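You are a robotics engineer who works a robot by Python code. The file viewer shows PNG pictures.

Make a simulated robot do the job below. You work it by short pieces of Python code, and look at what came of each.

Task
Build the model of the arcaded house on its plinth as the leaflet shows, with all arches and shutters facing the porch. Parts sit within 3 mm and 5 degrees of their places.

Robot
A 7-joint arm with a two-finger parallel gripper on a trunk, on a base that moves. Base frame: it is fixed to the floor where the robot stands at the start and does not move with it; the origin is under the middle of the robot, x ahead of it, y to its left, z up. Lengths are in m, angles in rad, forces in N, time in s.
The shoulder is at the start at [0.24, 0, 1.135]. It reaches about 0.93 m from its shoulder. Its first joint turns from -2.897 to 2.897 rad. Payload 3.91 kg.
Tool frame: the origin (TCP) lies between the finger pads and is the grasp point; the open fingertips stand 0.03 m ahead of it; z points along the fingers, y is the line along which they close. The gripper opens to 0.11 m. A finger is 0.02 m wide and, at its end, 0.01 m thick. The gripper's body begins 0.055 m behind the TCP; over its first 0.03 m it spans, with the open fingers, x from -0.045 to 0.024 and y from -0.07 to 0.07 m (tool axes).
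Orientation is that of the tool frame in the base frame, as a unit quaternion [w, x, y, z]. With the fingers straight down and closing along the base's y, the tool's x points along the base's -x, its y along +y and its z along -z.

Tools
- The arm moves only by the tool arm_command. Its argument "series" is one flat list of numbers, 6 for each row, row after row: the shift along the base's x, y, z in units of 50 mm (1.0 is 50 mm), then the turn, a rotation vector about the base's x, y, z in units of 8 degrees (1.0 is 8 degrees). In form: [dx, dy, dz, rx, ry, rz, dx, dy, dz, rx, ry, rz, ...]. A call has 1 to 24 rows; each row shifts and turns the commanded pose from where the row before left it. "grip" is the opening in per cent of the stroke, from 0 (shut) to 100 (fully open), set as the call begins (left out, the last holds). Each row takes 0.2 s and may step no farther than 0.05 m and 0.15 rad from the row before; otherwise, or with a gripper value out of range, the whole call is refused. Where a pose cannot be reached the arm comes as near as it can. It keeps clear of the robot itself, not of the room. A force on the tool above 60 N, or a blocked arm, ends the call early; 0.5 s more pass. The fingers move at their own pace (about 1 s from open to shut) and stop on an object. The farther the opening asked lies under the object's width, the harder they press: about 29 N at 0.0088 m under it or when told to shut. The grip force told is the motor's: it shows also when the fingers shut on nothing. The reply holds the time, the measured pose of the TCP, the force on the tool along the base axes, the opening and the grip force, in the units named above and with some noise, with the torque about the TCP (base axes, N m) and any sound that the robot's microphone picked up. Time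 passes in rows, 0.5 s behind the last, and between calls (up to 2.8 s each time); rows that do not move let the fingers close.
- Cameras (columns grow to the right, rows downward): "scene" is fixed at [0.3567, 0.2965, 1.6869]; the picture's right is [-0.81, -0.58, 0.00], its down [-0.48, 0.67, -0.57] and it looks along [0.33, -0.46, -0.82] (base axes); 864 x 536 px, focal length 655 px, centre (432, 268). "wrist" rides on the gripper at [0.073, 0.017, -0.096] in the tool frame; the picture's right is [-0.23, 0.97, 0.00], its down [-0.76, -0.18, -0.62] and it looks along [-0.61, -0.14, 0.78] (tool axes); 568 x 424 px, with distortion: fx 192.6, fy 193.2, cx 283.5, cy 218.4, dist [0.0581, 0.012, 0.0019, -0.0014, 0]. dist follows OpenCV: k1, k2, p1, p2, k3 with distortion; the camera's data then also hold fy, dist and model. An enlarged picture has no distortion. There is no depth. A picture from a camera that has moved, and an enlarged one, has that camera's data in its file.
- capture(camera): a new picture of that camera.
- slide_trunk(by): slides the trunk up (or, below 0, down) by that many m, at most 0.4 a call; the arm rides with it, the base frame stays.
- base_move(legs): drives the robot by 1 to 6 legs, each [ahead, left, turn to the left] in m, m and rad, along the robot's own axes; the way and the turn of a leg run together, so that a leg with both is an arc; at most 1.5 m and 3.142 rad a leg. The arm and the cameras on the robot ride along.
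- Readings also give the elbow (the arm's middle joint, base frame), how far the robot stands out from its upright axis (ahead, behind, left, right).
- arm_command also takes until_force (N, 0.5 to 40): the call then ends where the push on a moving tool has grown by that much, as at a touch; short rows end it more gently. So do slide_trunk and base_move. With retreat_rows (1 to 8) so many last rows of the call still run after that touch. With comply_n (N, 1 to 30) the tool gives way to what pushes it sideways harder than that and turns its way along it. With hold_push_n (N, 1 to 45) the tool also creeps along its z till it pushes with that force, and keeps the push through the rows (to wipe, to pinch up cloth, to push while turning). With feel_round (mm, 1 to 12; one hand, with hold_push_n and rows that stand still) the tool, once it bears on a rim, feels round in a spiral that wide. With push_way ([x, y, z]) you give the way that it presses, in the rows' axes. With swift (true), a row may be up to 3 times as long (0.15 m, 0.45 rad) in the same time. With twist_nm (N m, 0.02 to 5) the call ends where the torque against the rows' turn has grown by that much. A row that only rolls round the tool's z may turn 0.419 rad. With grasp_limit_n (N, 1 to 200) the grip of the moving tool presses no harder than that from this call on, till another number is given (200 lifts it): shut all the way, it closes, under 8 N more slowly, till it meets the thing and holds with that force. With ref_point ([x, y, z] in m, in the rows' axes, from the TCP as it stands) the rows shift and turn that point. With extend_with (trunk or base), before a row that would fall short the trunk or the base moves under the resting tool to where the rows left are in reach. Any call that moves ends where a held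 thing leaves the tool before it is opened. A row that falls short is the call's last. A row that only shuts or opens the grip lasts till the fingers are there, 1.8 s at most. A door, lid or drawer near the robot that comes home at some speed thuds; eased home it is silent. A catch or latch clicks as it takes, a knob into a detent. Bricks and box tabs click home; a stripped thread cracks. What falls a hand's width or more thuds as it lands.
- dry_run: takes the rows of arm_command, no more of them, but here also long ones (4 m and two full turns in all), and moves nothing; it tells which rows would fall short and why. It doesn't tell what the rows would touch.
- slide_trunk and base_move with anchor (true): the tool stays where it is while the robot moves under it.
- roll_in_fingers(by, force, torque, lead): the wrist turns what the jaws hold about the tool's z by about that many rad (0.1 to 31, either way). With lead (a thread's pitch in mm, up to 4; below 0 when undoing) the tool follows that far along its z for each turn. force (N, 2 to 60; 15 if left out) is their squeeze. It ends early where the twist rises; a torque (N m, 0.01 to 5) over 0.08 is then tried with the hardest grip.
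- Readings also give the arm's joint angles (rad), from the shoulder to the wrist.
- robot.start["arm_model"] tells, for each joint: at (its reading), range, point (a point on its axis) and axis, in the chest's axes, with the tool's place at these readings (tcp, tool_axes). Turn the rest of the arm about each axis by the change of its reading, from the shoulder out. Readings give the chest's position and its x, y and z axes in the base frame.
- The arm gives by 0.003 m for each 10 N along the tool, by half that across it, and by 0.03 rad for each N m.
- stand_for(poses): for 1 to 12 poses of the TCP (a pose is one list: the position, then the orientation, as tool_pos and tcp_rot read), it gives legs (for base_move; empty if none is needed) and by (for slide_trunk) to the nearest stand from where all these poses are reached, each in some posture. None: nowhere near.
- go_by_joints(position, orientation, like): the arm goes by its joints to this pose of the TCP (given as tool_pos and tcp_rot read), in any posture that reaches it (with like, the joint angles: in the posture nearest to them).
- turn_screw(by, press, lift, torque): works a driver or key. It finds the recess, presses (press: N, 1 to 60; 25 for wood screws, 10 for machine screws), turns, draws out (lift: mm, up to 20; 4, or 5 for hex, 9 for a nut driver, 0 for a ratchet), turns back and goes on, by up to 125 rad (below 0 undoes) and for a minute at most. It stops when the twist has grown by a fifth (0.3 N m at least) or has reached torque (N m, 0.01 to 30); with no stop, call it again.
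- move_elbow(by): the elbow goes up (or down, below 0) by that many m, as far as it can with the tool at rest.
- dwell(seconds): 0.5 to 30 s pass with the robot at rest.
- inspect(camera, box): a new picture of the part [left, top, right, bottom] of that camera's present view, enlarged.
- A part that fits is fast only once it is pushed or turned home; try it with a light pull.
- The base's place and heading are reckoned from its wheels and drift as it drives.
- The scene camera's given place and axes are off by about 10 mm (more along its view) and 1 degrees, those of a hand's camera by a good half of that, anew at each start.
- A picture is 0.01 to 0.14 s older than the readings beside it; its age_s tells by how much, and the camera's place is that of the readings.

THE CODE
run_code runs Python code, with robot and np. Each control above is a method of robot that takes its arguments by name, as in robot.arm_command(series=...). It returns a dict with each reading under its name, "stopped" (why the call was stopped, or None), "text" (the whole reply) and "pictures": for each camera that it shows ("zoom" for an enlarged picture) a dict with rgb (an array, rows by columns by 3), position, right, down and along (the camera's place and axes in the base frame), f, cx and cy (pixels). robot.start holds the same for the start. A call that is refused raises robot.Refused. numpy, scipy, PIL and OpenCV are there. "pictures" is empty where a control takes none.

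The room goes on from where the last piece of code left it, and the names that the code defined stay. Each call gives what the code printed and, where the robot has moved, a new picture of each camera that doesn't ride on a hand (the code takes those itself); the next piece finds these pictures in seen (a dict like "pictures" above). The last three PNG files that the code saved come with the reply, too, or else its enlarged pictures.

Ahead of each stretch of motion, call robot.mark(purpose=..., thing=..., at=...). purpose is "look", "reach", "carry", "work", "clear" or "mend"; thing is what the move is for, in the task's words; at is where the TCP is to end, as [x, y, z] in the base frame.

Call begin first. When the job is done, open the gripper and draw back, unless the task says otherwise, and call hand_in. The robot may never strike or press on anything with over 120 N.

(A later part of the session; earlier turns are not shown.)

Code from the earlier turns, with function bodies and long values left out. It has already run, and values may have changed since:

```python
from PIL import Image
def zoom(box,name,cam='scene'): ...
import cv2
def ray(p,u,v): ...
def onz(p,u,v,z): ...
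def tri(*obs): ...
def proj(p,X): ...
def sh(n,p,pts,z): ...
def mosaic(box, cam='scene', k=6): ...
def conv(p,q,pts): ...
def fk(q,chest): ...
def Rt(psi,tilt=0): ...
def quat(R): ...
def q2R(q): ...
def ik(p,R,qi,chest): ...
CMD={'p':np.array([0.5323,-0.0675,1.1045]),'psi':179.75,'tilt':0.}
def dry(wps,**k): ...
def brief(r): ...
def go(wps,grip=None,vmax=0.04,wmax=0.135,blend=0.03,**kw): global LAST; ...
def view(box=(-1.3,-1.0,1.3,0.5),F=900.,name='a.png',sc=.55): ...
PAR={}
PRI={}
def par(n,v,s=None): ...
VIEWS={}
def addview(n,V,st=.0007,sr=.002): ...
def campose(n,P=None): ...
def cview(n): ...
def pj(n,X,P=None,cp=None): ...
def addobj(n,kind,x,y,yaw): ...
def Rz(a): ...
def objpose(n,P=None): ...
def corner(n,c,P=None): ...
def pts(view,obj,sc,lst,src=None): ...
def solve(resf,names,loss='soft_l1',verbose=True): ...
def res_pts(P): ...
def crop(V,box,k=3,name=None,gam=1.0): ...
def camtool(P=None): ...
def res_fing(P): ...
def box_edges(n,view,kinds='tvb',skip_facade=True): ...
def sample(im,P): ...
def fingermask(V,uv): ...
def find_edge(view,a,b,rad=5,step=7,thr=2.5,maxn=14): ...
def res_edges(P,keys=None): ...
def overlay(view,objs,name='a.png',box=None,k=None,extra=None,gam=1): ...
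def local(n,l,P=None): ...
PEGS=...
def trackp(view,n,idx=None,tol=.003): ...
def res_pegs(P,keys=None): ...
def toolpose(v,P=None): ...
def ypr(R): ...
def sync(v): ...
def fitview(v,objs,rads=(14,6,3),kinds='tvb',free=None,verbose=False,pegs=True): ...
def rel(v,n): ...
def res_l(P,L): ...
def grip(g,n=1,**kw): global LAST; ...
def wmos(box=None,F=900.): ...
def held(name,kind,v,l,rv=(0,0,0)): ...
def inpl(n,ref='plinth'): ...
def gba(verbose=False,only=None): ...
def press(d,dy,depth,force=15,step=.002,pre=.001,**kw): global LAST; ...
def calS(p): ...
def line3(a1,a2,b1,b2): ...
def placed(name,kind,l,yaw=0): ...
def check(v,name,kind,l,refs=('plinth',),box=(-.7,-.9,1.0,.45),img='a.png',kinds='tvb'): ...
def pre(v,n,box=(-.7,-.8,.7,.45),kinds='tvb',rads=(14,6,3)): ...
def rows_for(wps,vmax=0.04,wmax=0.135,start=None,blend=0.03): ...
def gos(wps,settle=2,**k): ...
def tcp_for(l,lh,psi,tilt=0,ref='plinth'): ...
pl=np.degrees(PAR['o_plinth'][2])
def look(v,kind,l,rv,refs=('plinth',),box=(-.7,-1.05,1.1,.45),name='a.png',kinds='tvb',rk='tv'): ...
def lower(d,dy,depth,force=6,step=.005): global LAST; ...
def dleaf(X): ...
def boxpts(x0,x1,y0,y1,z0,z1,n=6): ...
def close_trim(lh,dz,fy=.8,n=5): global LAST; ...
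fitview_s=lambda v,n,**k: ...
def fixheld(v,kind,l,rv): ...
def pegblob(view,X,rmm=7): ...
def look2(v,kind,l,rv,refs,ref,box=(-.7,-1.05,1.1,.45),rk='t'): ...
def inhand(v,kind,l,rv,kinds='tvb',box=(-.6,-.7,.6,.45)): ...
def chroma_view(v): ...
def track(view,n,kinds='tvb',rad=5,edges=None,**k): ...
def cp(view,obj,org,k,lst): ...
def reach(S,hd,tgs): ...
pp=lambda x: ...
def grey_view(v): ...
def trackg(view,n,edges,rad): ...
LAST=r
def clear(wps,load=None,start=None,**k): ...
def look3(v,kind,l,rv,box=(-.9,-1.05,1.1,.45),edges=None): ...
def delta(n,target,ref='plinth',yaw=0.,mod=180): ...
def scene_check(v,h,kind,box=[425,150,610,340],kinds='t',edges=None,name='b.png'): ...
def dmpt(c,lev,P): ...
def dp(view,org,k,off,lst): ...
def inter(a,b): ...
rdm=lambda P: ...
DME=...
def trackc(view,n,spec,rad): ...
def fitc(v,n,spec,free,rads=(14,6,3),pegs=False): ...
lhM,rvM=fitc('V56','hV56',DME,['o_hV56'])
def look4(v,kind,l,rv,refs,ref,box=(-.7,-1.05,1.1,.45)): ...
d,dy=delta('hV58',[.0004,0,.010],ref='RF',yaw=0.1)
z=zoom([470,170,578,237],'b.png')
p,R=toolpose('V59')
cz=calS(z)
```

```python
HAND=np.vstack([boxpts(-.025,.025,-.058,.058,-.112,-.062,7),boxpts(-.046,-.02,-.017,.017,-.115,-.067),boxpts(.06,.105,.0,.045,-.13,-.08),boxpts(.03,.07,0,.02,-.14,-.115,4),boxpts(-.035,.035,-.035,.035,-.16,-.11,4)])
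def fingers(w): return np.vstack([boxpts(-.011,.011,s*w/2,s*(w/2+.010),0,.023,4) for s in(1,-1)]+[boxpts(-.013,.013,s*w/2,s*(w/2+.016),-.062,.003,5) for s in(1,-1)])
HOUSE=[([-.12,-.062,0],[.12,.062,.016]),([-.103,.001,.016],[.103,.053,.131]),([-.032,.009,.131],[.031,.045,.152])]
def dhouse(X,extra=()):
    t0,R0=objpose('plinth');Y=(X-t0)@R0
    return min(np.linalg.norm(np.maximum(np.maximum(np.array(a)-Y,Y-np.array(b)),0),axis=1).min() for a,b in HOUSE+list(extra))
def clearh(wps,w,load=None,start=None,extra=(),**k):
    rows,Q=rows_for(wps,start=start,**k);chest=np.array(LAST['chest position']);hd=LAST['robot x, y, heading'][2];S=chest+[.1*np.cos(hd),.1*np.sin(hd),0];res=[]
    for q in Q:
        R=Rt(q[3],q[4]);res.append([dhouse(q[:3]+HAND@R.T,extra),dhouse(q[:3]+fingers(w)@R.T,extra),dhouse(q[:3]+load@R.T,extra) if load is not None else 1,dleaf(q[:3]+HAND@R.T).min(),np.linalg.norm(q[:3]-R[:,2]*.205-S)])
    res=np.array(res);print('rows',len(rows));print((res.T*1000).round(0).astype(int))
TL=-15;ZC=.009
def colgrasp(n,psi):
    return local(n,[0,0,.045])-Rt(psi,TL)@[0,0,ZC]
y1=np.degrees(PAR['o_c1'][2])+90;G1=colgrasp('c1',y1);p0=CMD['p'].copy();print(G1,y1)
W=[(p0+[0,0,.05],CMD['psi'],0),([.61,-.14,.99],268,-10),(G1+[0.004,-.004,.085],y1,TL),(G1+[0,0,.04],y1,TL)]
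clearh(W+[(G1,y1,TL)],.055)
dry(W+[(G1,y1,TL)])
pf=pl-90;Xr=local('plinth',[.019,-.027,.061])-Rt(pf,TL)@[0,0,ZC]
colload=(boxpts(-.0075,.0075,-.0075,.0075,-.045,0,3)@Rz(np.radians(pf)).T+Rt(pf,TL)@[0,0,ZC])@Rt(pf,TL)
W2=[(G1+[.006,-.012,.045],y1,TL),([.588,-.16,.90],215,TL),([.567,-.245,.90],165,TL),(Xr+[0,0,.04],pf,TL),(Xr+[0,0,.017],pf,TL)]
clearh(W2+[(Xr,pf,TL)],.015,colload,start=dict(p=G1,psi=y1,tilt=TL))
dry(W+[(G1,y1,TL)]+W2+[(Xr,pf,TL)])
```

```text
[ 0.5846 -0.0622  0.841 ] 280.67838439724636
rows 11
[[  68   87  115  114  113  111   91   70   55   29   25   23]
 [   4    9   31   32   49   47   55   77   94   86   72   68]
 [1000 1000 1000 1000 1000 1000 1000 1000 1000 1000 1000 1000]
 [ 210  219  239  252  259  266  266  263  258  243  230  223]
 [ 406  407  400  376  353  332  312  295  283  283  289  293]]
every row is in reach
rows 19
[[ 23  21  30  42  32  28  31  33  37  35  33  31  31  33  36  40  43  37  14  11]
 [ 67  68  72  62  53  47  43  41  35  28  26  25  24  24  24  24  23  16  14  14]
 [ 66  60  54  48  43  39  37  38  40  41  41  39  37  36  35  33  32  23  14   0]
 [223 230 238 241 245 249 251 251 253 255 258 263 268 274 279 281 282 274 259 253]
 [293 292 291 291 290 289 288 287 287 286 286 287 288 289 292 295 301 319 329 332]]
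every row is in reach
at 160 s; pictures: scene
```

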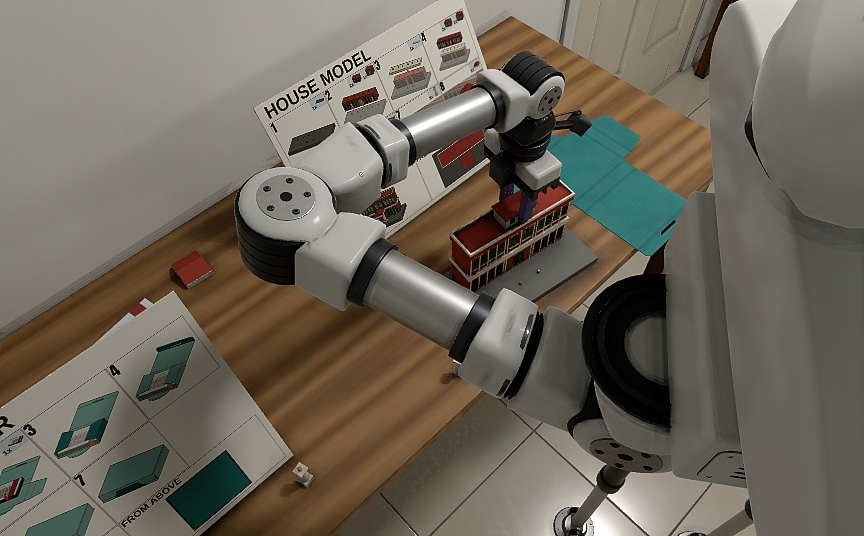

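```python
robot.mark(purpose='clear',thing='dormer',at=(CMD['p']+[0,0,.04]).tolist())
r=grip(46)
CMD['p']+=[-.001,-.0004,0]
p0=CMD['p'].copy()
W=[(p0+[0,0,.058],CMD['psi'],0),([.61,-.14,.995],268,-10),(G1+[0.004,-.002,.085],y1,TL),(G1+[0,0,.04],y1,TL)]
robot.mark(purpose='reach',thing='first column',at=G1.tolist())
r=gos(W,settle=2,blend=.025,vmax=.033)
addview('V60',view((-.9,-1.05,.9,.45),name='b.png',sc=.7),.003,.003)
fitview('V60',['c1'],rads=(14,6,3),kinds='t');print(rel('V60','c1'),toolpose('V60')[0]-CMD['p']);overlay('V60',['c1'],'a.png',extra=local('c1',PEGS['col']));
```

```text
t 161.0 stop None pos [0.6301, -0.2779, 0.9476] rot [-0.002, -0.572, 0.82, 0.0] F [-0.4, 0.0, -0.4] Tq [-0.02, 0.0, 0.0] w 0.0508 0.1 q [0.175, 1.756, 1.614, 2.145, 1.435, 1.431, 0.058] chest z 1.1326
    ['mean force: [-0.11, -0.29, -0.01]', "joints allow a turn about the tool's z of: [2.967, -3.142]"]
t 163.9 stop None pos [0.5843, -0.0621, 0.8791] rot [-0.082, 0.763, -0.633, -0.099] F [-0.1, -0.4, 0.6] Tq [0.0, 0.0, 0.01] w 0.0508 0.0 q [-0.281, 1.803, 1.855, 2.539, 1.567, 1.457, -0.396] chest z 1.1321
    ['mean force: [-0.13, 0.09, -0.3]', "joints allow a turn about the tool's z of: [3.316, -2.618]"]
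   cmd [ 0.5846 -0.0622  0.881 ] 280.68 -15.0
cam in cmd frame [ 0.073   0.0174 -0.0945] [-0.229  -0.7631 -0.6044  0.9734 -0.1794 -0.1424  0.0003 -0.621   0.7838]
cam in read frame [ 0.0731  0.0171 -0.0961]
V60 edges [3] pegs [0] med 0.75 max 1.3 v [-0.0311 -0.0025 -0.8912 -0.1853  0.1786  0.2277]
(array([ 0.0217, -0.0001,  0.0882]), array([ 11.7245, -11.659 , -89.3336])) [-0.0001  0.0006 -0.0028]
at 164 s; pictures: scene, b.png, a.png
```

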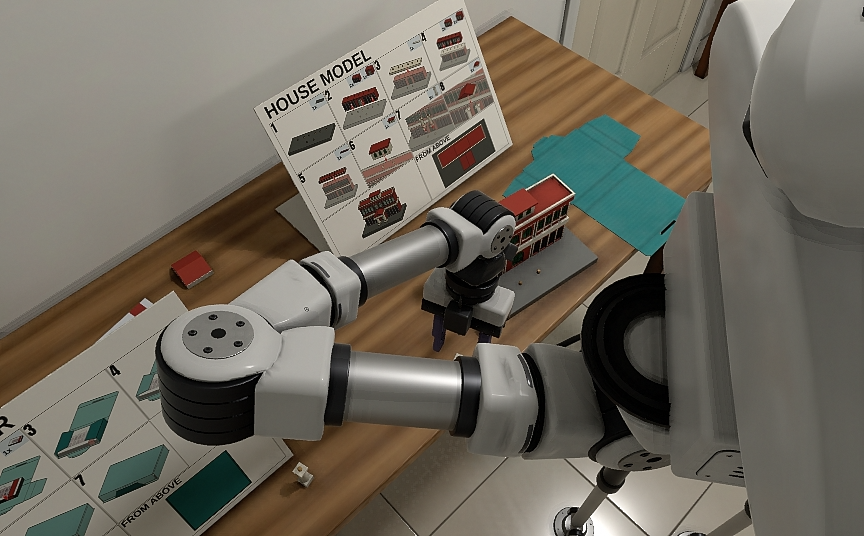

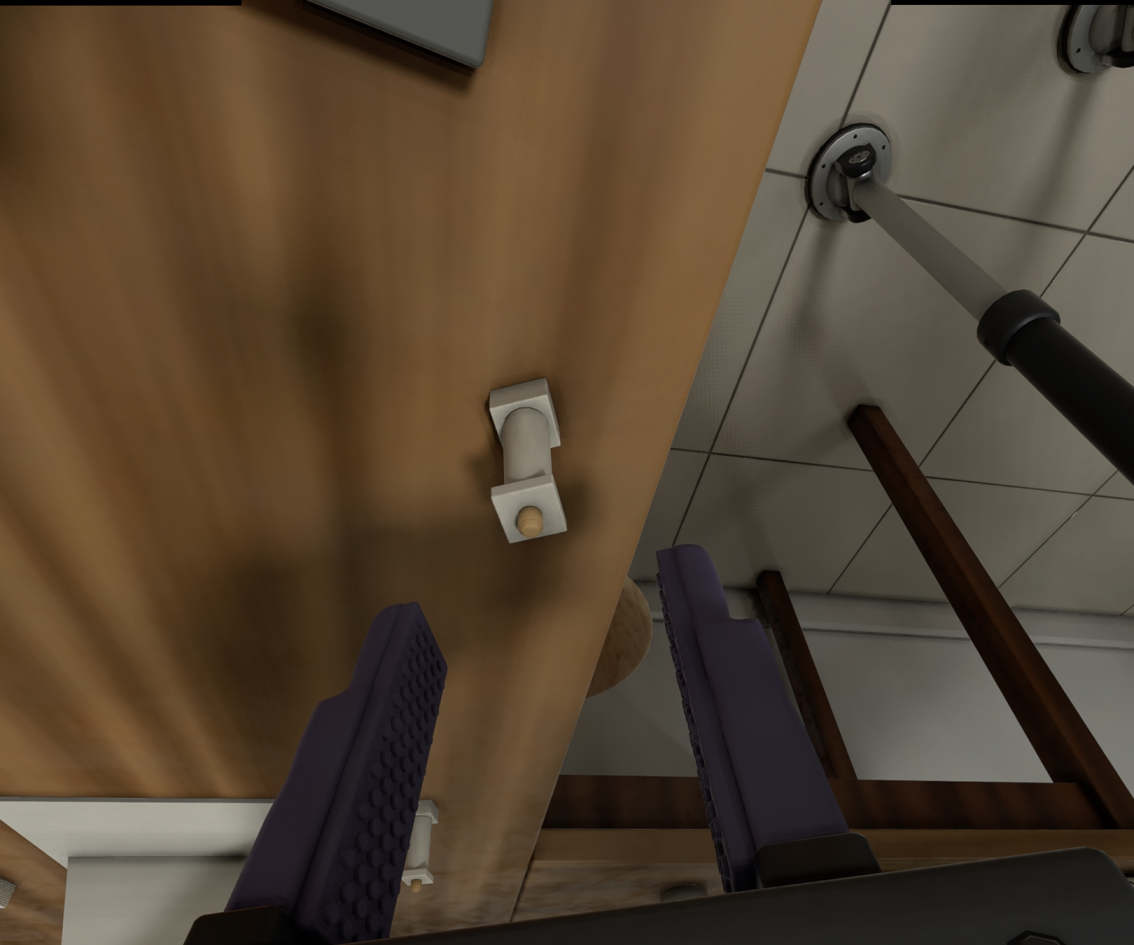

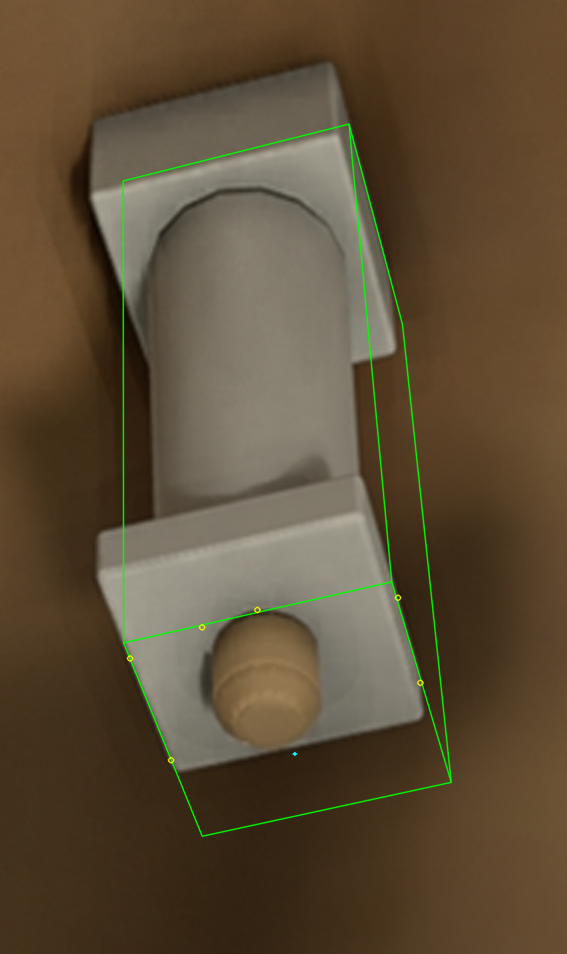

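```python
for n in('c1','c2'):
    PAR['o_'+n][2]+=np.pi/2;PRI['o_'+n][0][2]=PAR['o_'+n][2]
par('d_col',[.015,.015,.045],.0001)
NP=[('V60','c1',c,np.array(uv)/.7) for c,uv in [((1,1,1),(492,497)),((1,-1,1),(553,482)),((-1,-1,1),(567,530)),((-1,1,1),(510,543)),((1,1,0),(490,391)),((1,-1,0),(546,378))]]
PAR['v_V60']=np.zeros(6);PRI['v_V60']=(np.zeros(6),np.array([.005]*3+[.002]*3))
solve(lambda P:res_l(P,NP)*2,['v_V60','o_c1'][:1]);print(res_l(PAR,NP)*2)
HB,HC=8/45,42/45
COLS=[(((1,1,1),(1,-1,1)),'n'),(((-1,1,1),(-1,-1,1)),'n'),(((1,1,1),(-1,1,1)),'n'),(((1,-1,HC),(-1,-1,HC)),'n'),(((1,1,0),(1,-1,0)),'n'),(((1,1,HB),(1,-1,HB)),'n'),(((1,1,HB),(-.2,1,HB)),'n'),(((1,-1,0),(-1,-1,0)),'n'),(((1,1,HC),(1,-1,HC)),'n')]
fitc('V60','c1',COLS,['v_V60'],rads=(4,3),pegs=True);print(PAR['v_V60']*1000,toolpose('V60')[0]-CMD['p'])
overlay('V60',['c1'],'a.png',extra=local('c1',PEGS['col']));
```

```text
v_V60 [-1.1  2.5  1.5  0.6  0.1  0.1] +- [0.3 0.6 0.6 1.9 1.9 1.9] 
[-1.6409 -0.7364  0.5677  0.0081  1.123   0.2676 -0.3849 -0.0669  2.3582  0.6407 -2.2947 -0.0402]
V60 c1 [ 0.4  0.3  0.2  0.4  0.2  0.4  0.3  0.8 -0.4 -0.1  0.8  1.1 -2.  -1.5 -1.2 -0.8] [0.6 2.7]
in hand [25.39 -0.51 89.08] [ -0.11 -14.85   0.09]
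[-1.5138  3.2994  0.9084 -0.5816 -2.6763  0.2615] [-0.0014  0.0039 -0.0011]
at 164 s; pictures: a.png
```

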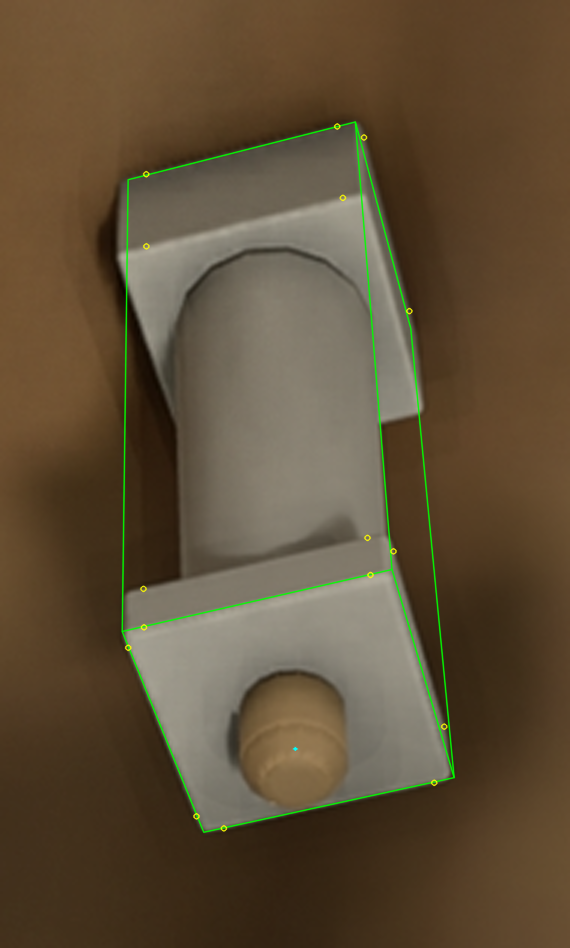

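```python
b_=16/15;PEGS['col']=[(0,0,.048)]
def colspec(HB=8/45,HC=42/45):
    return [(((1,1,1),(1,-1,1)),'n'),(((-1,1,1),(-1,-1,1)),'n'),(((1,1,1),(-1,1,1)),'n'),(((1,-1,HC),(-1,-1,HC)),'n'),(((b_,b_,0),(b_,-b_,0)),'n'),(((b_,b_,HB),(b_,-b_,HB)),'n'),(((b_,b_,HB),(-.2,b_,HB)),'n'),(((b_,-b_,0),(-b_,-b_,0)),'n'),(((1,1,HC),(1,-1,HC)),'n')]
COLS=colspec();fitc('V60','c1',COLS,['v_V60'],rads=(4,3),pegs=True)
sync('V60')
r=go([(G1,y1,TL)],vmax=.016,grip=28)
addview('V61',view((-.6,-.6,.6,.45),name=None),.003,.002)
PAR['v_V61']=PAR['v_V60'].copy();PRI['v_V61']=(PAR['v_V60'].copy(),PRI['v_V61'][1])
q=pegblob('V61',local('c1',PEGS['col'][0]));print(q,pj('V61',local('c1',PEGS['col'])))
lh,rvh=fitc('V61','c1',COLS,['v_V61'],rads=(8,4,3),pegs=True);overlay('V61',['c1'],'a.png',extra=local('c1',PEGS['col']))
p,R=toolpose('V61');print('cap in tool',R.T@(local('c1',[0,0,.045])-p))
```

```text
V60 c1 [-0.5 -0.3  0.4  0.8  0.3  0.5 -1.1 -0.5 -0.1  0.4  1.4  2.   0.8  1.6 -0.7 -0.3 -2.3 -1.5] [0.2 0.7]
in hand [24.55 -0.97 90.78] [  0.05 -14.76   0.11]
sync [-1.3924  2.73    0.3465] -0.1 lean [-0.06  0.24  0.02]
t 165.0 stop None pos [0.5866, -0.0641, 0.8395] rot [-0.083, 0.763, -0.633, -0.099] F [0.2, -0.4, -0.9] Tq [0.04, -0.02, 0.01] w 0.0312 0.0 q [-0.23, 1.742, 1.981, 2.498, 1.688, 1.424, -0.424] chest z 1.1321
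    ["joints allow a turn about the tool's z of: [3.316, -2.618]"]
   cmd [ 0.5846 -0.0622  0.841 ] 280.68 -15.0
cam in cmd frame [ 0.0763  0.0154 -0.0952] [-0.2275 -0.7634 -0.6045  0.9737 -0.1784 -0.1412  0.0001 -0.6208  0.784 ]
cam in read frame [ 0.074   0.0168 -0.0959]
None [[515.4286 542.4264]]
V61 c1 [ 0.5  4.1 -1.1 -0.1  0.2  0.5 -0.8 -0.7 -0.7 -0.3  1.7  2.   0.9  1.8 -0.6 -0.5 -3.9 -3.9] []
in hand [10.48  0.4  52.56] [  0.09 -14.73   0.01]
cap in tool [-0.001   0.0005  0.009 ]
at 165 s; pictures: scene, a.png
```

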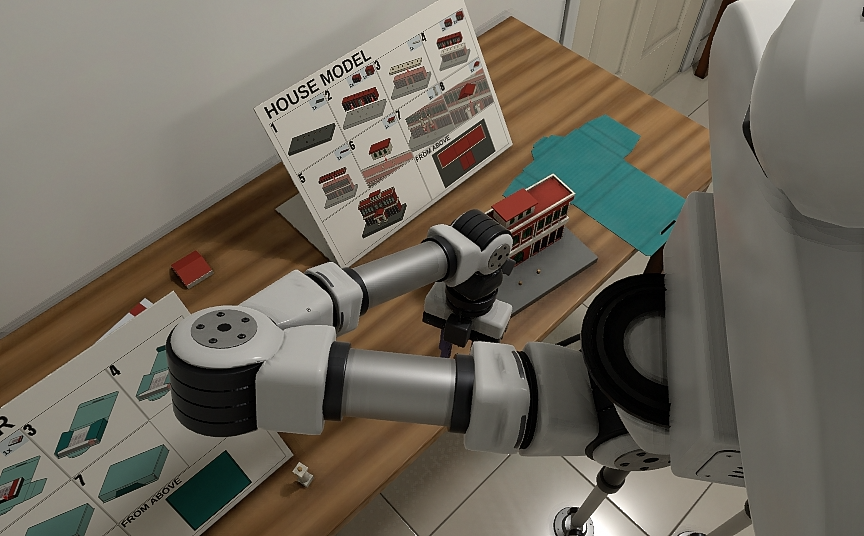

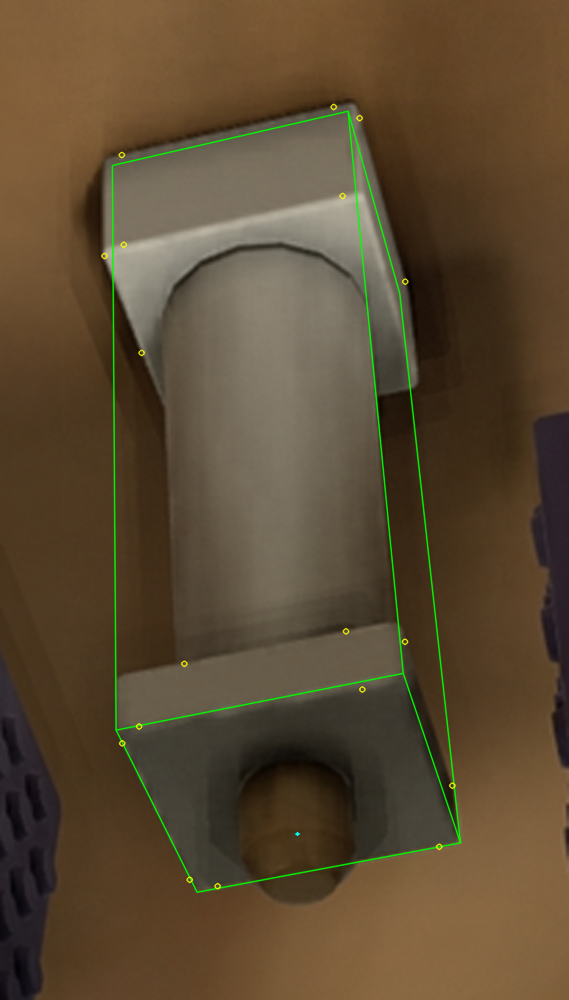

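```python
b_=15.7/15;COLS=colspec(8.2/45,41.5/45)
r=grip(0);assert .010<r['gripper_width']<.017 and r['finger_force']>20
addview('V62',view((-.6,-.6,.6,.45),name=None),.001,.002);held('hV62','col','V62',[lh[0],0,lh[2]],rvh)
PRI['o_hV62']=(PRI['o_hV62'][0],np.array([.001,.001,.0005,.02,.02,.02]))
lhK,rvK=fitc('V62','hV62',COLS,['o_hV62'],rads=(8,4,3));overlay('V62',['hV62'],'b.png',extra=local('hV62',PEGS['col']),gam=.7)
assert np.linalg.norm(lhK-[lh[0],0,lh[2]])<.003
Xr=tcp_for([.019,-.027,.016],lhK,pf,TL);p0=CMD['p'].copy()
robot.mark(purpose='carry',thing='first column',at=Xr.tolist())
W2=[(p0+[.006,-.012,.045],y1,TL),([.588,-.16,.90],215,TL),([.567,-.245,.90],165,TL),(Xr+[0,0,.04],pf,TL),(Xr+[0,0,.02],pf,TL)]
r=gos(W2,blend=.03,vmax=.035,settle=3)
addview('V63',view((-1.0,-1.05,1.0,.45),name='a.png',sc=.7),.004,.002)
```

```text
t 166.0 stop None pos [0.5866, -0.0642, 0.8396] rot [-0.083, 0.763, -0.633, -0.099] F [-0.1, -0.4, -0.3] Tq [0.01, 0.0, -0.02] w 0.0137 29.6 q [-0.23, 1.742, 1.981, 2.498, 1.688, 1.424, -0.424] chest z 1.1321
    ['mean force: [-0.08, -0.06, -0.5]', "joints allow a turn about the tool's z of: [3.316, -2.618]"]
cam in cmd frame [ 0.0763  0.0154 -0.0953] [-0.2273 -0.7637 -0.6042  0.9737 -0.178  -0.1415  0.0006 -0.6206  0.7842]
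cam in read frame [ 0.0739  0.0168 -0.0959]
V62 hV62 [-0.4  3.7 -0.  -0.8 -0.4 -0.4  0.6  0.7  1.   2.3 -2.3 -1.2  0.  -0.3] []
in hand [10.55  0.55 52.46] [ -1.66 -14.9    0.32]
t 170.5 stop None pos [0.57, -0.2793, 0.8744] rot [0.129, 0.167, 0.977, -0.022] F [0.7, -0.5, 0.2] Tq [-0.04, -0.01, -0.03] w 0.0137 29.5 q [0.332, 1.799, 1.866, 2.389, 1.883, 1.304, 1.14] chest z 1.1321
    ['mean force: [-0.18, -0.1, 0.21]', "joints allow a turn about the tool's z of: [1.92, -4.538]"]
   cmd [ 0.5684 -0.2758  0.8767] 160.21 -15.0
cam in cmd frame [ 0.0706  0.0133 -0.0934] [-0.2204 -0.7625 -0.6082  0.9754 -0.1737 -0.1358 -0.0021 -0.6233  0.7821]
cam in read frame [ 0.0724  0.0167 -0.0964]
at 171 s; pictures: scene, b.png, a.png
```

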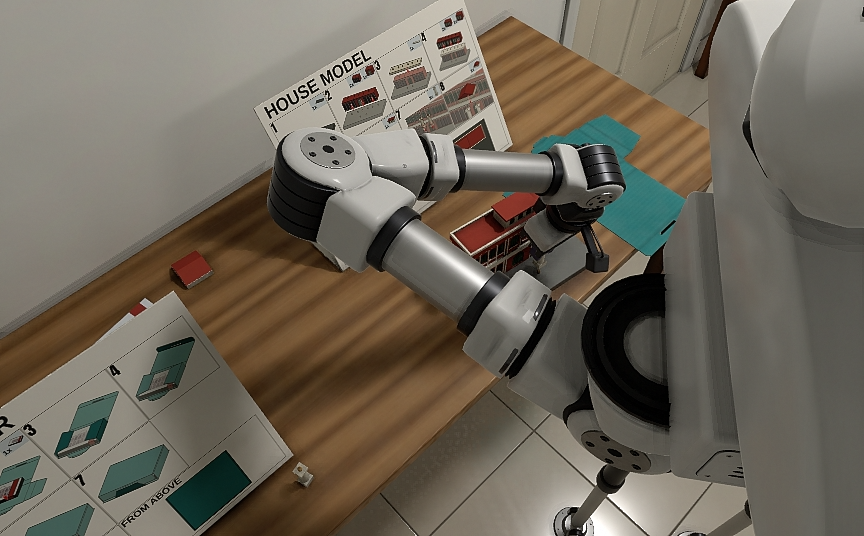

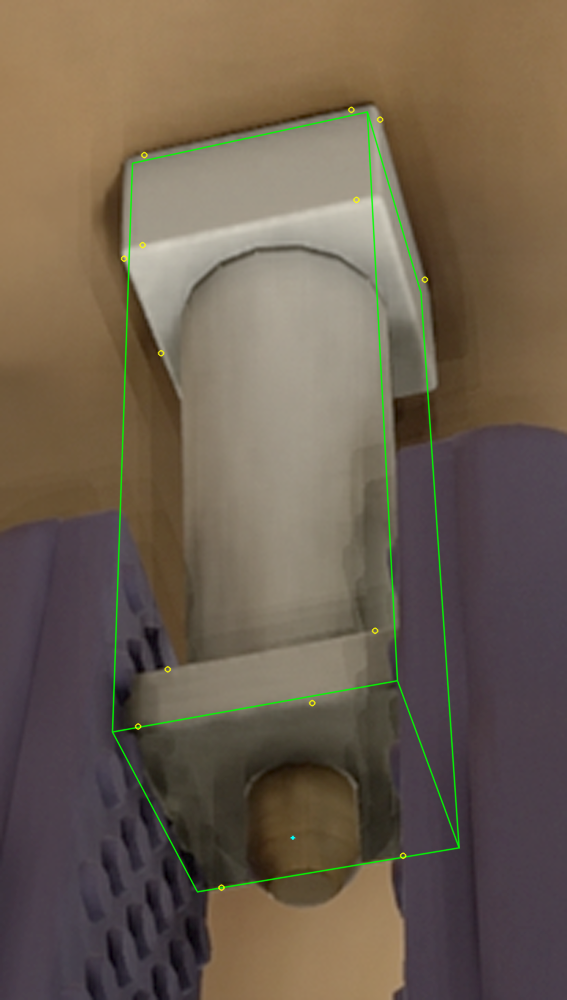

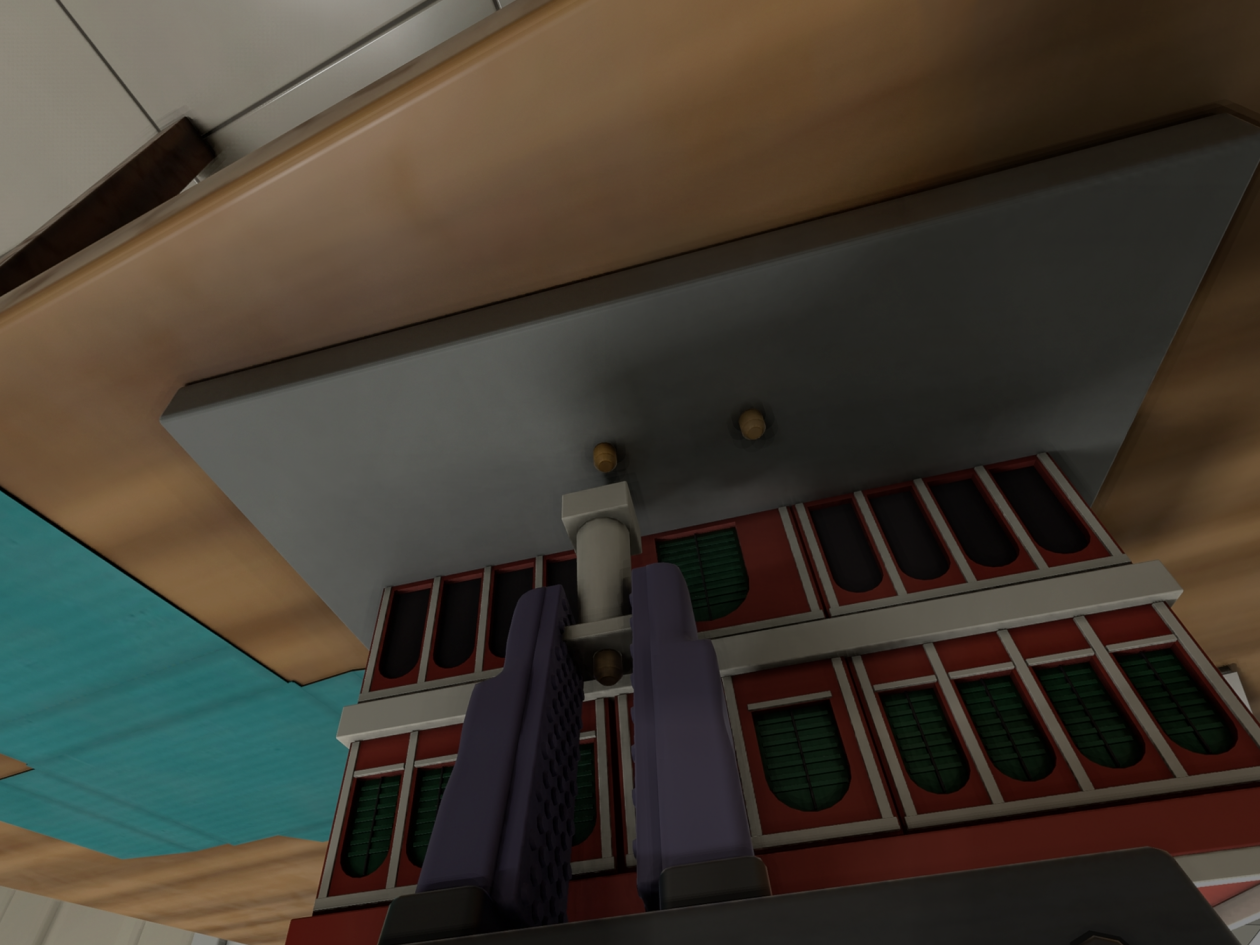

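```python
PLF=[(((-1,-1,1),(1,-1,1)),'n'),(((-1,-1,1),(-1,.0,1)),'g'),(((1,-1,1),(1,.2,1)),'g')]
def fitplinth(v,init=None,rads=(25,8,4),idx=(6,7)):
    if init is not None: PAR['v_'+v]=init.copy()
    keys=[(v,'plinth')]
    for rad in rads:
        trackc(v,'plinth',PLF if rad<10 else PLF[1:],rad);trackp(v,'plinth',idx=idx,tol=.008)
        solve(lambda P:np.r_[res_edges(P,keys)*.6,res_pegs(P,keys)*1.5],['v_'+v],loss='cauchy',verbose=False)
    print(v,res_edges(PAR,keys).round(1),res_pegs(PAR,keys).round(1),PAR['v_'+v]*1000)
fitplinth('V63')
print(PAR['v_V60']*1000,PAR['v_V61']*1000)
h=fixheld('V63','col',lhK,rvK);print(inpl(h),toolpose('V63')[0]-CMD['p'])
overlay('V63',['plinth',h],'a.png',extra=local('plinth',PEGS['plinth'][6:]),gam=.7)
overlay('V63',[h],'b.png',extra=local('plinth',PEGS['plinth'][6:]),gam=.6,box=[740,560,1140,1000]);
```

```text
V63 [ 0.6  1.2 -0.7  1.8 -0.9 -0.3] [-0.6 -0.2  0.5 -0.5] [ 0.8815  0.4076  0.3112 -0.5554  0.189   1.268 ]
[-1.3047  2.3205  2.5222 -2.5107 -0.0799  0.2917] [-1.6791  1.7541  2.2421 -3.0988  0.3912  0.4688]
(array([ 21.5198, -22.6003,  34.3266]), array([ -1.0775,   1.3874, -88.9939])) [ 0.0032 -0.0038 -0.0017]
at 171 s; pictures: a.png, b.png
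```

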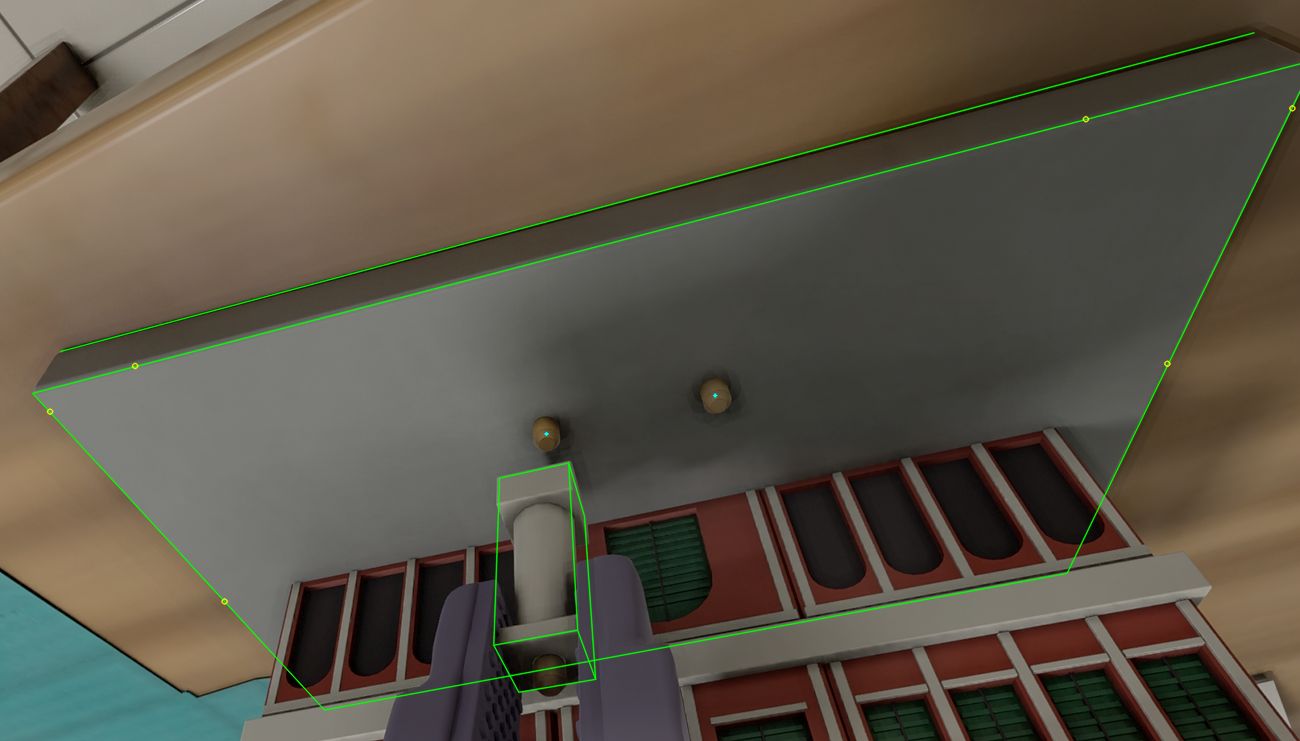

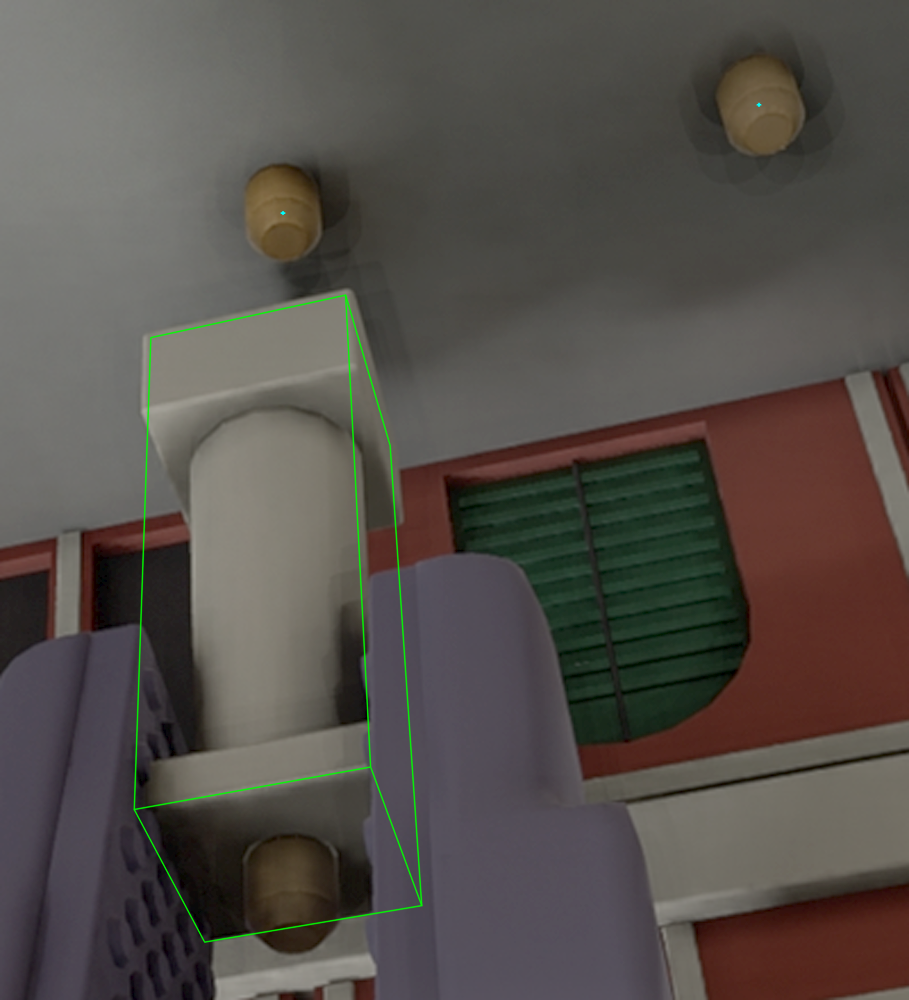

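```python
par('cs',[.015,.0035,.0157,.008,.045],[.0005,.001,.001,.001,.0003]) # cap w, cap t, foot w, foot h, H
def colpt(c,P):
    cw,ct,fw,fh,H=P['cs'];sx,sy,lev=c
    w,z={'T':(cw,H),'C':(cw,H-ct),'F':(fw,fh),'B':(fw,0)}[lev];return [sx*w/2,sy*w/2,z]
CE=[((1,1,'T'),(1,-1,'T')),((-1,1,'T'),(-1,-1,'T')),((1,1,'T'),(-1,1,'T')),((1,-1,'C'),(-1,-1,'C')),((1,1,'B'),(1,-1,'B')),((1,1,'F'),(1,-1,'F')),((1,1,'F'),(-.2,1,'F')),((1,-1,'B'),(-1,-1,'B')),((1,1,'C'),(1,-1,'C')),((1,1,'B'),(1,1,'F')),((1,-1,'B'),(1,-1,'F'))]
CED={}
def trackcol(v,n,rad,idx=None):
    out=[]
    for i,(c0,c1) in enumerate(CE):
        if idx is not None and i not in idx: continue
        a,b=pj(v,local(n,[colpt(c0,PAR),colpt(c1,PAR)]));q=find_edge(v,a,b,rad,step=3)
        if q is not None: out.append((c0,c1,q,i))
    CED[v,n]=out
def rescol(P,keys):
    out=[]
    for v,n in keys:
        for c0,c1,q,i in CED[v,n]:
            a,b=pj(v,local(n,[colpt(c0,P),colpt(c1,P)],P),P);e=(b-a)/np.linalg.norm(b-a);Q=q-a;out+=list((Q[:,1]*e[0]-Q[:,0]*e[1])/.6)
    return np.array(out)
def overcol(v,n,name,box=None,extra=None):
    V=VIEWS[v];uv=pj(v,local(n,[colpt(c,PAR) for e in CE for c in e]));box=box or [int(uv[:,0].min()-60),int(uv[:,1].min()-70),int(uv[:,0].max()+60),int(uv[:,1].max()+50)]
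    k=3;im=crop(V,box,k,gam=.65).copy();tr=lambda p:tuple(int(round(x*8)) for x in (np.array(p)-box[:2]+.5)*k-.5)
    for i in range(len(CE)): cv2.line(im,tr(uv[2*i]),tr(uv[2*i+1]),(0,255,0),1,cv2.LINE_AA,3)
    ex=local(n,[[0,0,PAR['cs'][4]+.003]]);ex=ex if extra is None else np.r_[ex,extra]
    for q in pj(v,ex): cv2.circle(im,tr(q),12,(0,255,255),-1,cv2.LINE_AA,3)
    if name: Image.fromarray(im).save(name)
    return im
for v in('V60','V61'): PRI['v_'+v]=(np.array([0,0,.0001,0,0,0]),np.array([.004,.004,.0006,.0015,.0015,.002]))
keys=[('V60','c1'),('V61','c1')]
for rad in(4,3):
    for k in keys: trackcol(*k,rad,idx=None if k[0]=='V60' else range(1,11))
    solve(lambda P:rescol(P,keys),['cs','v_V60','v_V61'],loss='cauchy',verbose=rad==3)
print(rescol(PAR,keys).round(1));a=rel('V61','c1');print(a)
held('hV63','col','V63',[a[0][0],.0003,a[0][2]],a[1]);PRI['o_hV63']=(PRI['o_hV63'][0],np.array([.001,.001,.0002,.02,.01,.01]))
for rad in(6,3):
    trackcol('V63','hV63',rad,idx=[0,4,5,6,7,8,9,10]);solve(lambda P:rescol(P,[('V63','hV63')]),['o_hV63'],loss='cauchy',verbose=False)
print(rescol(PAR,[('V63','hV63')]).round(1));lhK,rvK=rel('V63','hV63');print(lhK,rvK,inpl('hV63'))
ims=[overcol('V60','c1',None),overcol('V61','c1',None),overcol('V63','hV63',None)];Hm=max(i.shape[0] for i in ims)
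Image.fromarray(np.hstack([np.pad(i,((0,Hm-i.shape[0]),(0,0),(0,0))) for i in ims])).save('a.png')
z=zoom([480,210,588,300],'b.png')
```

```text
cs [14.9  3.4 15.9  8.3 44.4] +- [0.1 0.1 0.1 0.1 0.1] 
v_V60 [-1.2  3.1  0.4 -0.2 -0.6  0.9] +- [0.3 0.4 0.5 1.4 1.2 1.8] 
v_V61 [-1.7  2.5  0.6  0.  -1.1  1.1] +- [0.2 0.4 0.4 1.4 1.1 1.8] 
[-0.5 -0.5 -0.   0.1 -0.1  0.2 -0.1  0.3 -0.1  0.5 -0.4 -0.   0.1  1.1 -0.2  0.1 -0.2  0.8 -2.1 -0.2 -0.7  0.5  0.   0.1  0.3  0.4  0.   0.2 -0.3 -0.1  0.4
  1.3  0.1  0.4 -0.2 -0.3 -1.1 -0.6 -2.4 -0.4]
(array([0.0113, 0.0007, 0.051 ]), array([ -0.0227, -14.8873,  -0.0381]))
[ 0.6  1.9 -0.6 -0.6  3.5  4.   0.8 -1.4 -0.9  0.2 -2.2 -1.4 -0.   0.3 -0.6  1.7]
[0.0111 0.0008 0.051 ] [ -0.7404 -15.1439   0.1691] (array([ 21.3192, -23.5205,  35.5651]), array([ -0.5705,   0.4984, -89.2678]))
at 171 s; pictures: b.png
```

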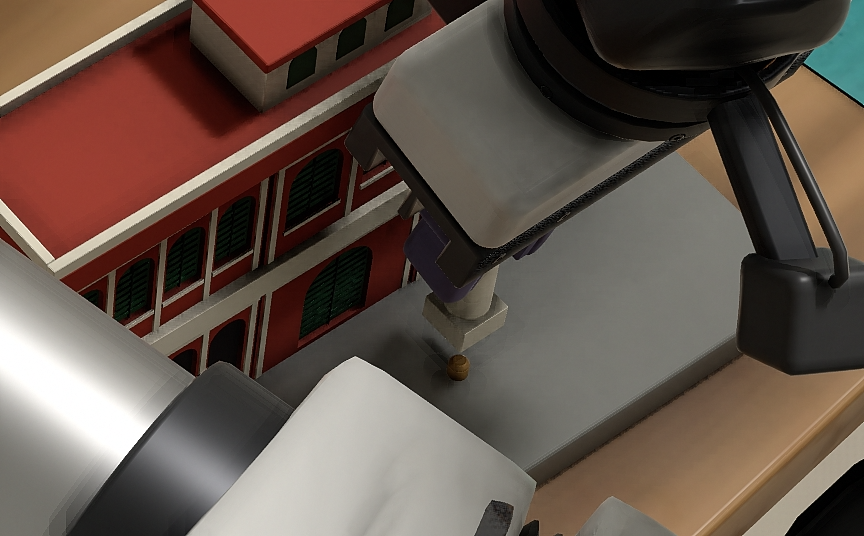

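```python
PAR['o_plinth']=PAR['o_pl2'].copy();pl=np.degrees(PAR['o_plinth'][2])
fitplinth('V63',rads=(8,4))
addview('S9',mosaic([500,230,600,300]))
q=pegblob('S9',local('plinth',PEGS['plinth'][7]));print('peg in scene',q,pj('S9',local('plinth',PEGS['plinth'][7])))
CE+= [((1,-1,'F'),(-1,-1,'F')),((-1,-1,'B'),(-1,-1,'F'))]
def both(v,sv,l,rv,widx=(0,4,5,6,7,8,9,10),sidx=(4,5,7,9,10,11,12)):
    n='h'+v;held(n,'col',v,l,rv);PRI['o_'+n]=(PRI['o_'+n][0],np.array([.002,.002,.002,.02,.01,.01]));keys=[(v,n),(sv,n)]
    for rad in(7,4,3):
        trackcol(v,n,rad,idx=widx);trackcol(sv,n,rad,idx=sidx);solve(lambda P:rescol(P,keys),['o_'+n],loss='cauchy',verbose=False)
    print(rescol(PAR,keys[:1]).round(1),rescol(PAR,keys[1:]).round(1));a=rel(v,n);b=inpl(n);print('in hand',(a[0]*1000).round(2),a[1].round(2),'in plinth',b[0].round(2),b[1].round(2))
    ex=local('plinth',PEGS['plinth'][6:]);ims=[overcol(v,n,None,extra=ex)]
    uv=pj(sv,objpose(n)[0])[0].astype(int);ims.append(overcol(sv,n,None,box=[max(0,uv[0]-100),max(0,uv[1]-130),uv[0]+100,uv[1]+90],extra=ex));Hm=max(i.shape[0] for i in ims)
    Image.fromarray(np.hstack([np.pad(i,((0,Hm-i.shape[0]),(0,0),(0,0))) for i in ims])).save('a.png');return a
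lhK,rvK=both('V63','S9',lhK,rvK)
```

```text
V63 [ 0.7  1.1 -0.7  1.8 -0.9 -0.2] [-0.6 -0.2  0.5 -0.5] [ 0.4306  0.3904  0.3138 -0.5138  0.2105  1.0943]
peg in scene [228.4127 250.983 ] [[229.9613 250.2489]]
[ 1.2  0.5 -1.  -1.6  3.1  2.9  0.7 -1.9 -1.1 -0.1 -2.4 -2.3  0.4  0.2 -1.   1.2] [-0.1  0.1  1.8  1.6 -0.3  0.1 -0.4 -0.3  0.4 -0.4 -0.3  0.9  1.2  0.9]
in hand [10.92  0.72 51.33] [ -1.23 -15.27   0.09] in plinth [ 21.36 -23.25  35.31] [ -1.06   0.79 -89.28]
at 171 s; pictures: a.png
```

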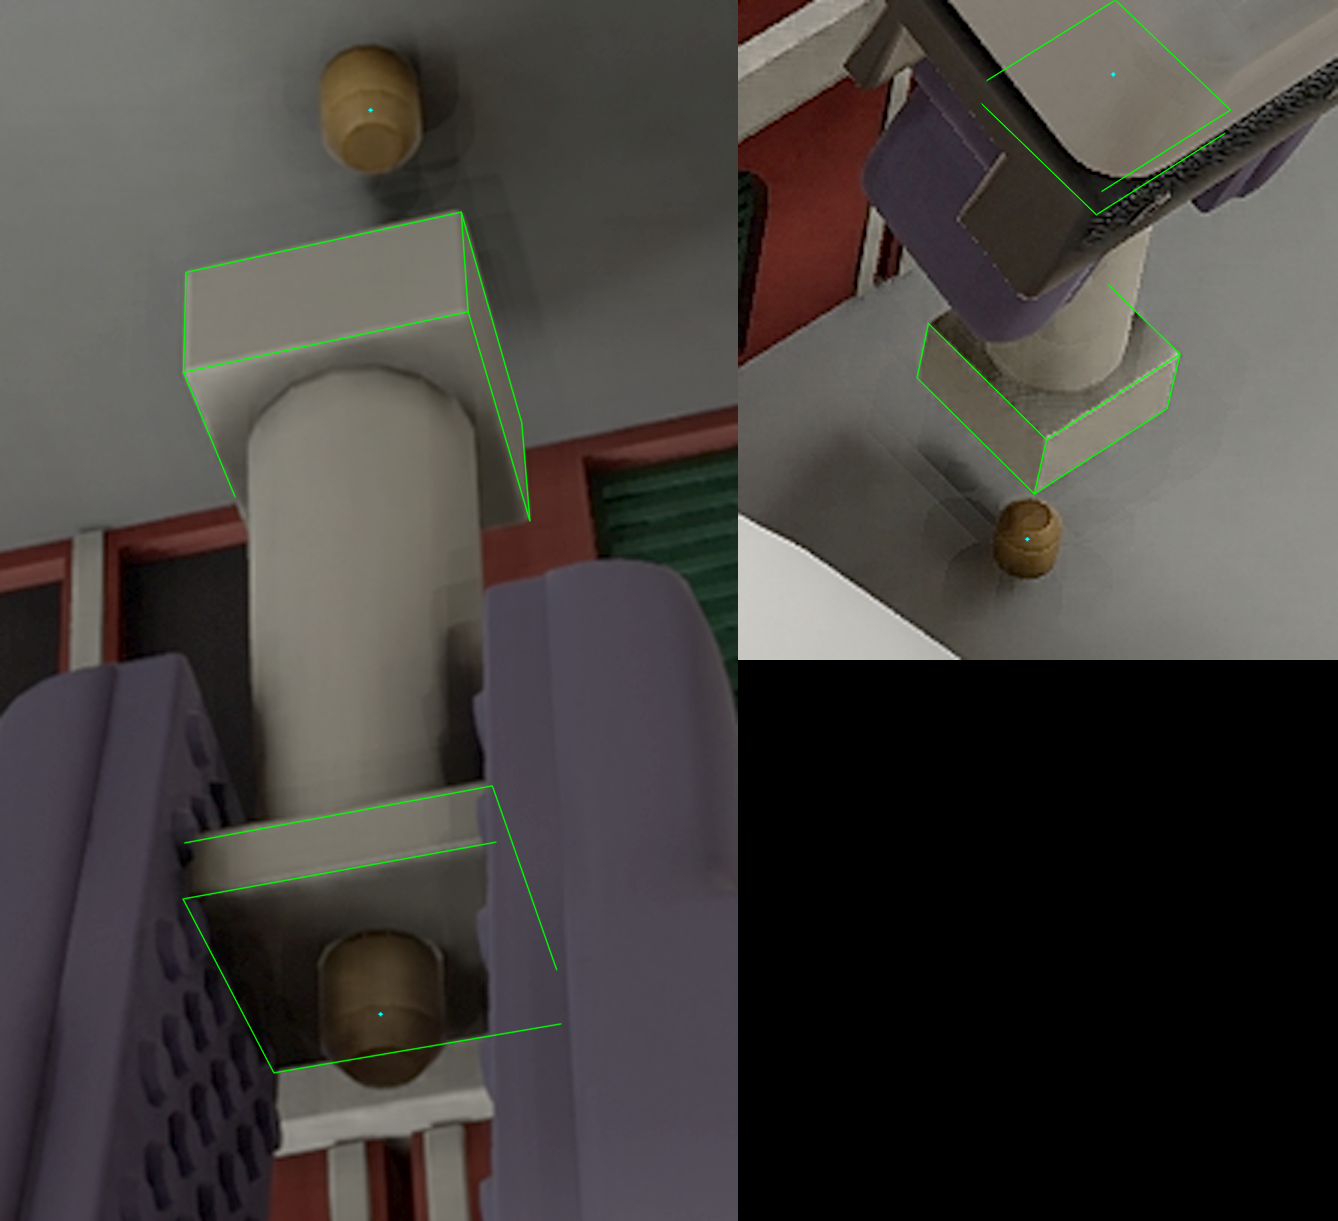

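```python
d,dy=delta('hV63',[.019,-.027,.026],yaw=0,mod=90)
r=gos([(CMD['p']+d,CMD['psi']+dy*.7,TL)],vmax=.005,settle=1)
def lookcol(v,sv,l,rv,prev,idx=(6,7),**k):
    addview(v,view((-1.0,-.95,1.0,.3),name=None),.003,.002);fitplinth(v,init=PAR['v_'+prev],rads=(12,6,4),idx=idx)
    addview(sv,mosaic([490,230,590,310]));return both(v,sv,l,rv,**k)
lhK,rvK=lookcol('V64','S10',lhK,rvK,'V63')
```

```text
t 171.6 stop None pos [0.5685, -0.276, 0.866] rot [0.128, 0.171, 0.977, -0.023] F [0.0, 1.1, 0.6] Tq [0.02, 0.03, 0.0] w 0.0137 28.9 q [0.328, 1.777, 1.888, 2.396, 1.918, 1.307, 1.136] chest z 1.1328
    ["joints allow a turn about the tool's z of: [1.92, -4.538]"]
   cmd [ 0.5657 -0.2724  0.8674] 159.7 -15.0
cam in cmd frame [ 0.0695  0.0137 -0.0942] [-0.2206 -0.7621 -0.6087  0.9754 -0.1729 -0.1369 -0.001  -0.6239  0.7815]
cam in read frame [ 0.0729  0.0167 -0.0965]
V64 [ 0.7  1.2 -0.3  1.9 -0.2  0.4] [-0.4 -0.7] [-0.005   0.354   0.1806  0.6042 -0.0685  1.4402]
[ 0.7  0.9 -0.4 -1.4  3.7  3.7  1.1 -1.8 -1.  -0.  -2.2 -2.7  0.8  0.3 -1.6  0.9] [ 0.2 -0.5  1.5  1.4 -1.   0.  -0.1 -0.5  0.6 -0.5 -0.1  0.6  1.2  0.6]
in hand [10.85  0.7  51.71] [ -1.6  -15.54   0.11] in plinth [ 18.97 -26.31  26.58] [ -1.53   0.89 -89.71]
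at 172 s; pictures: scene, a.png
```

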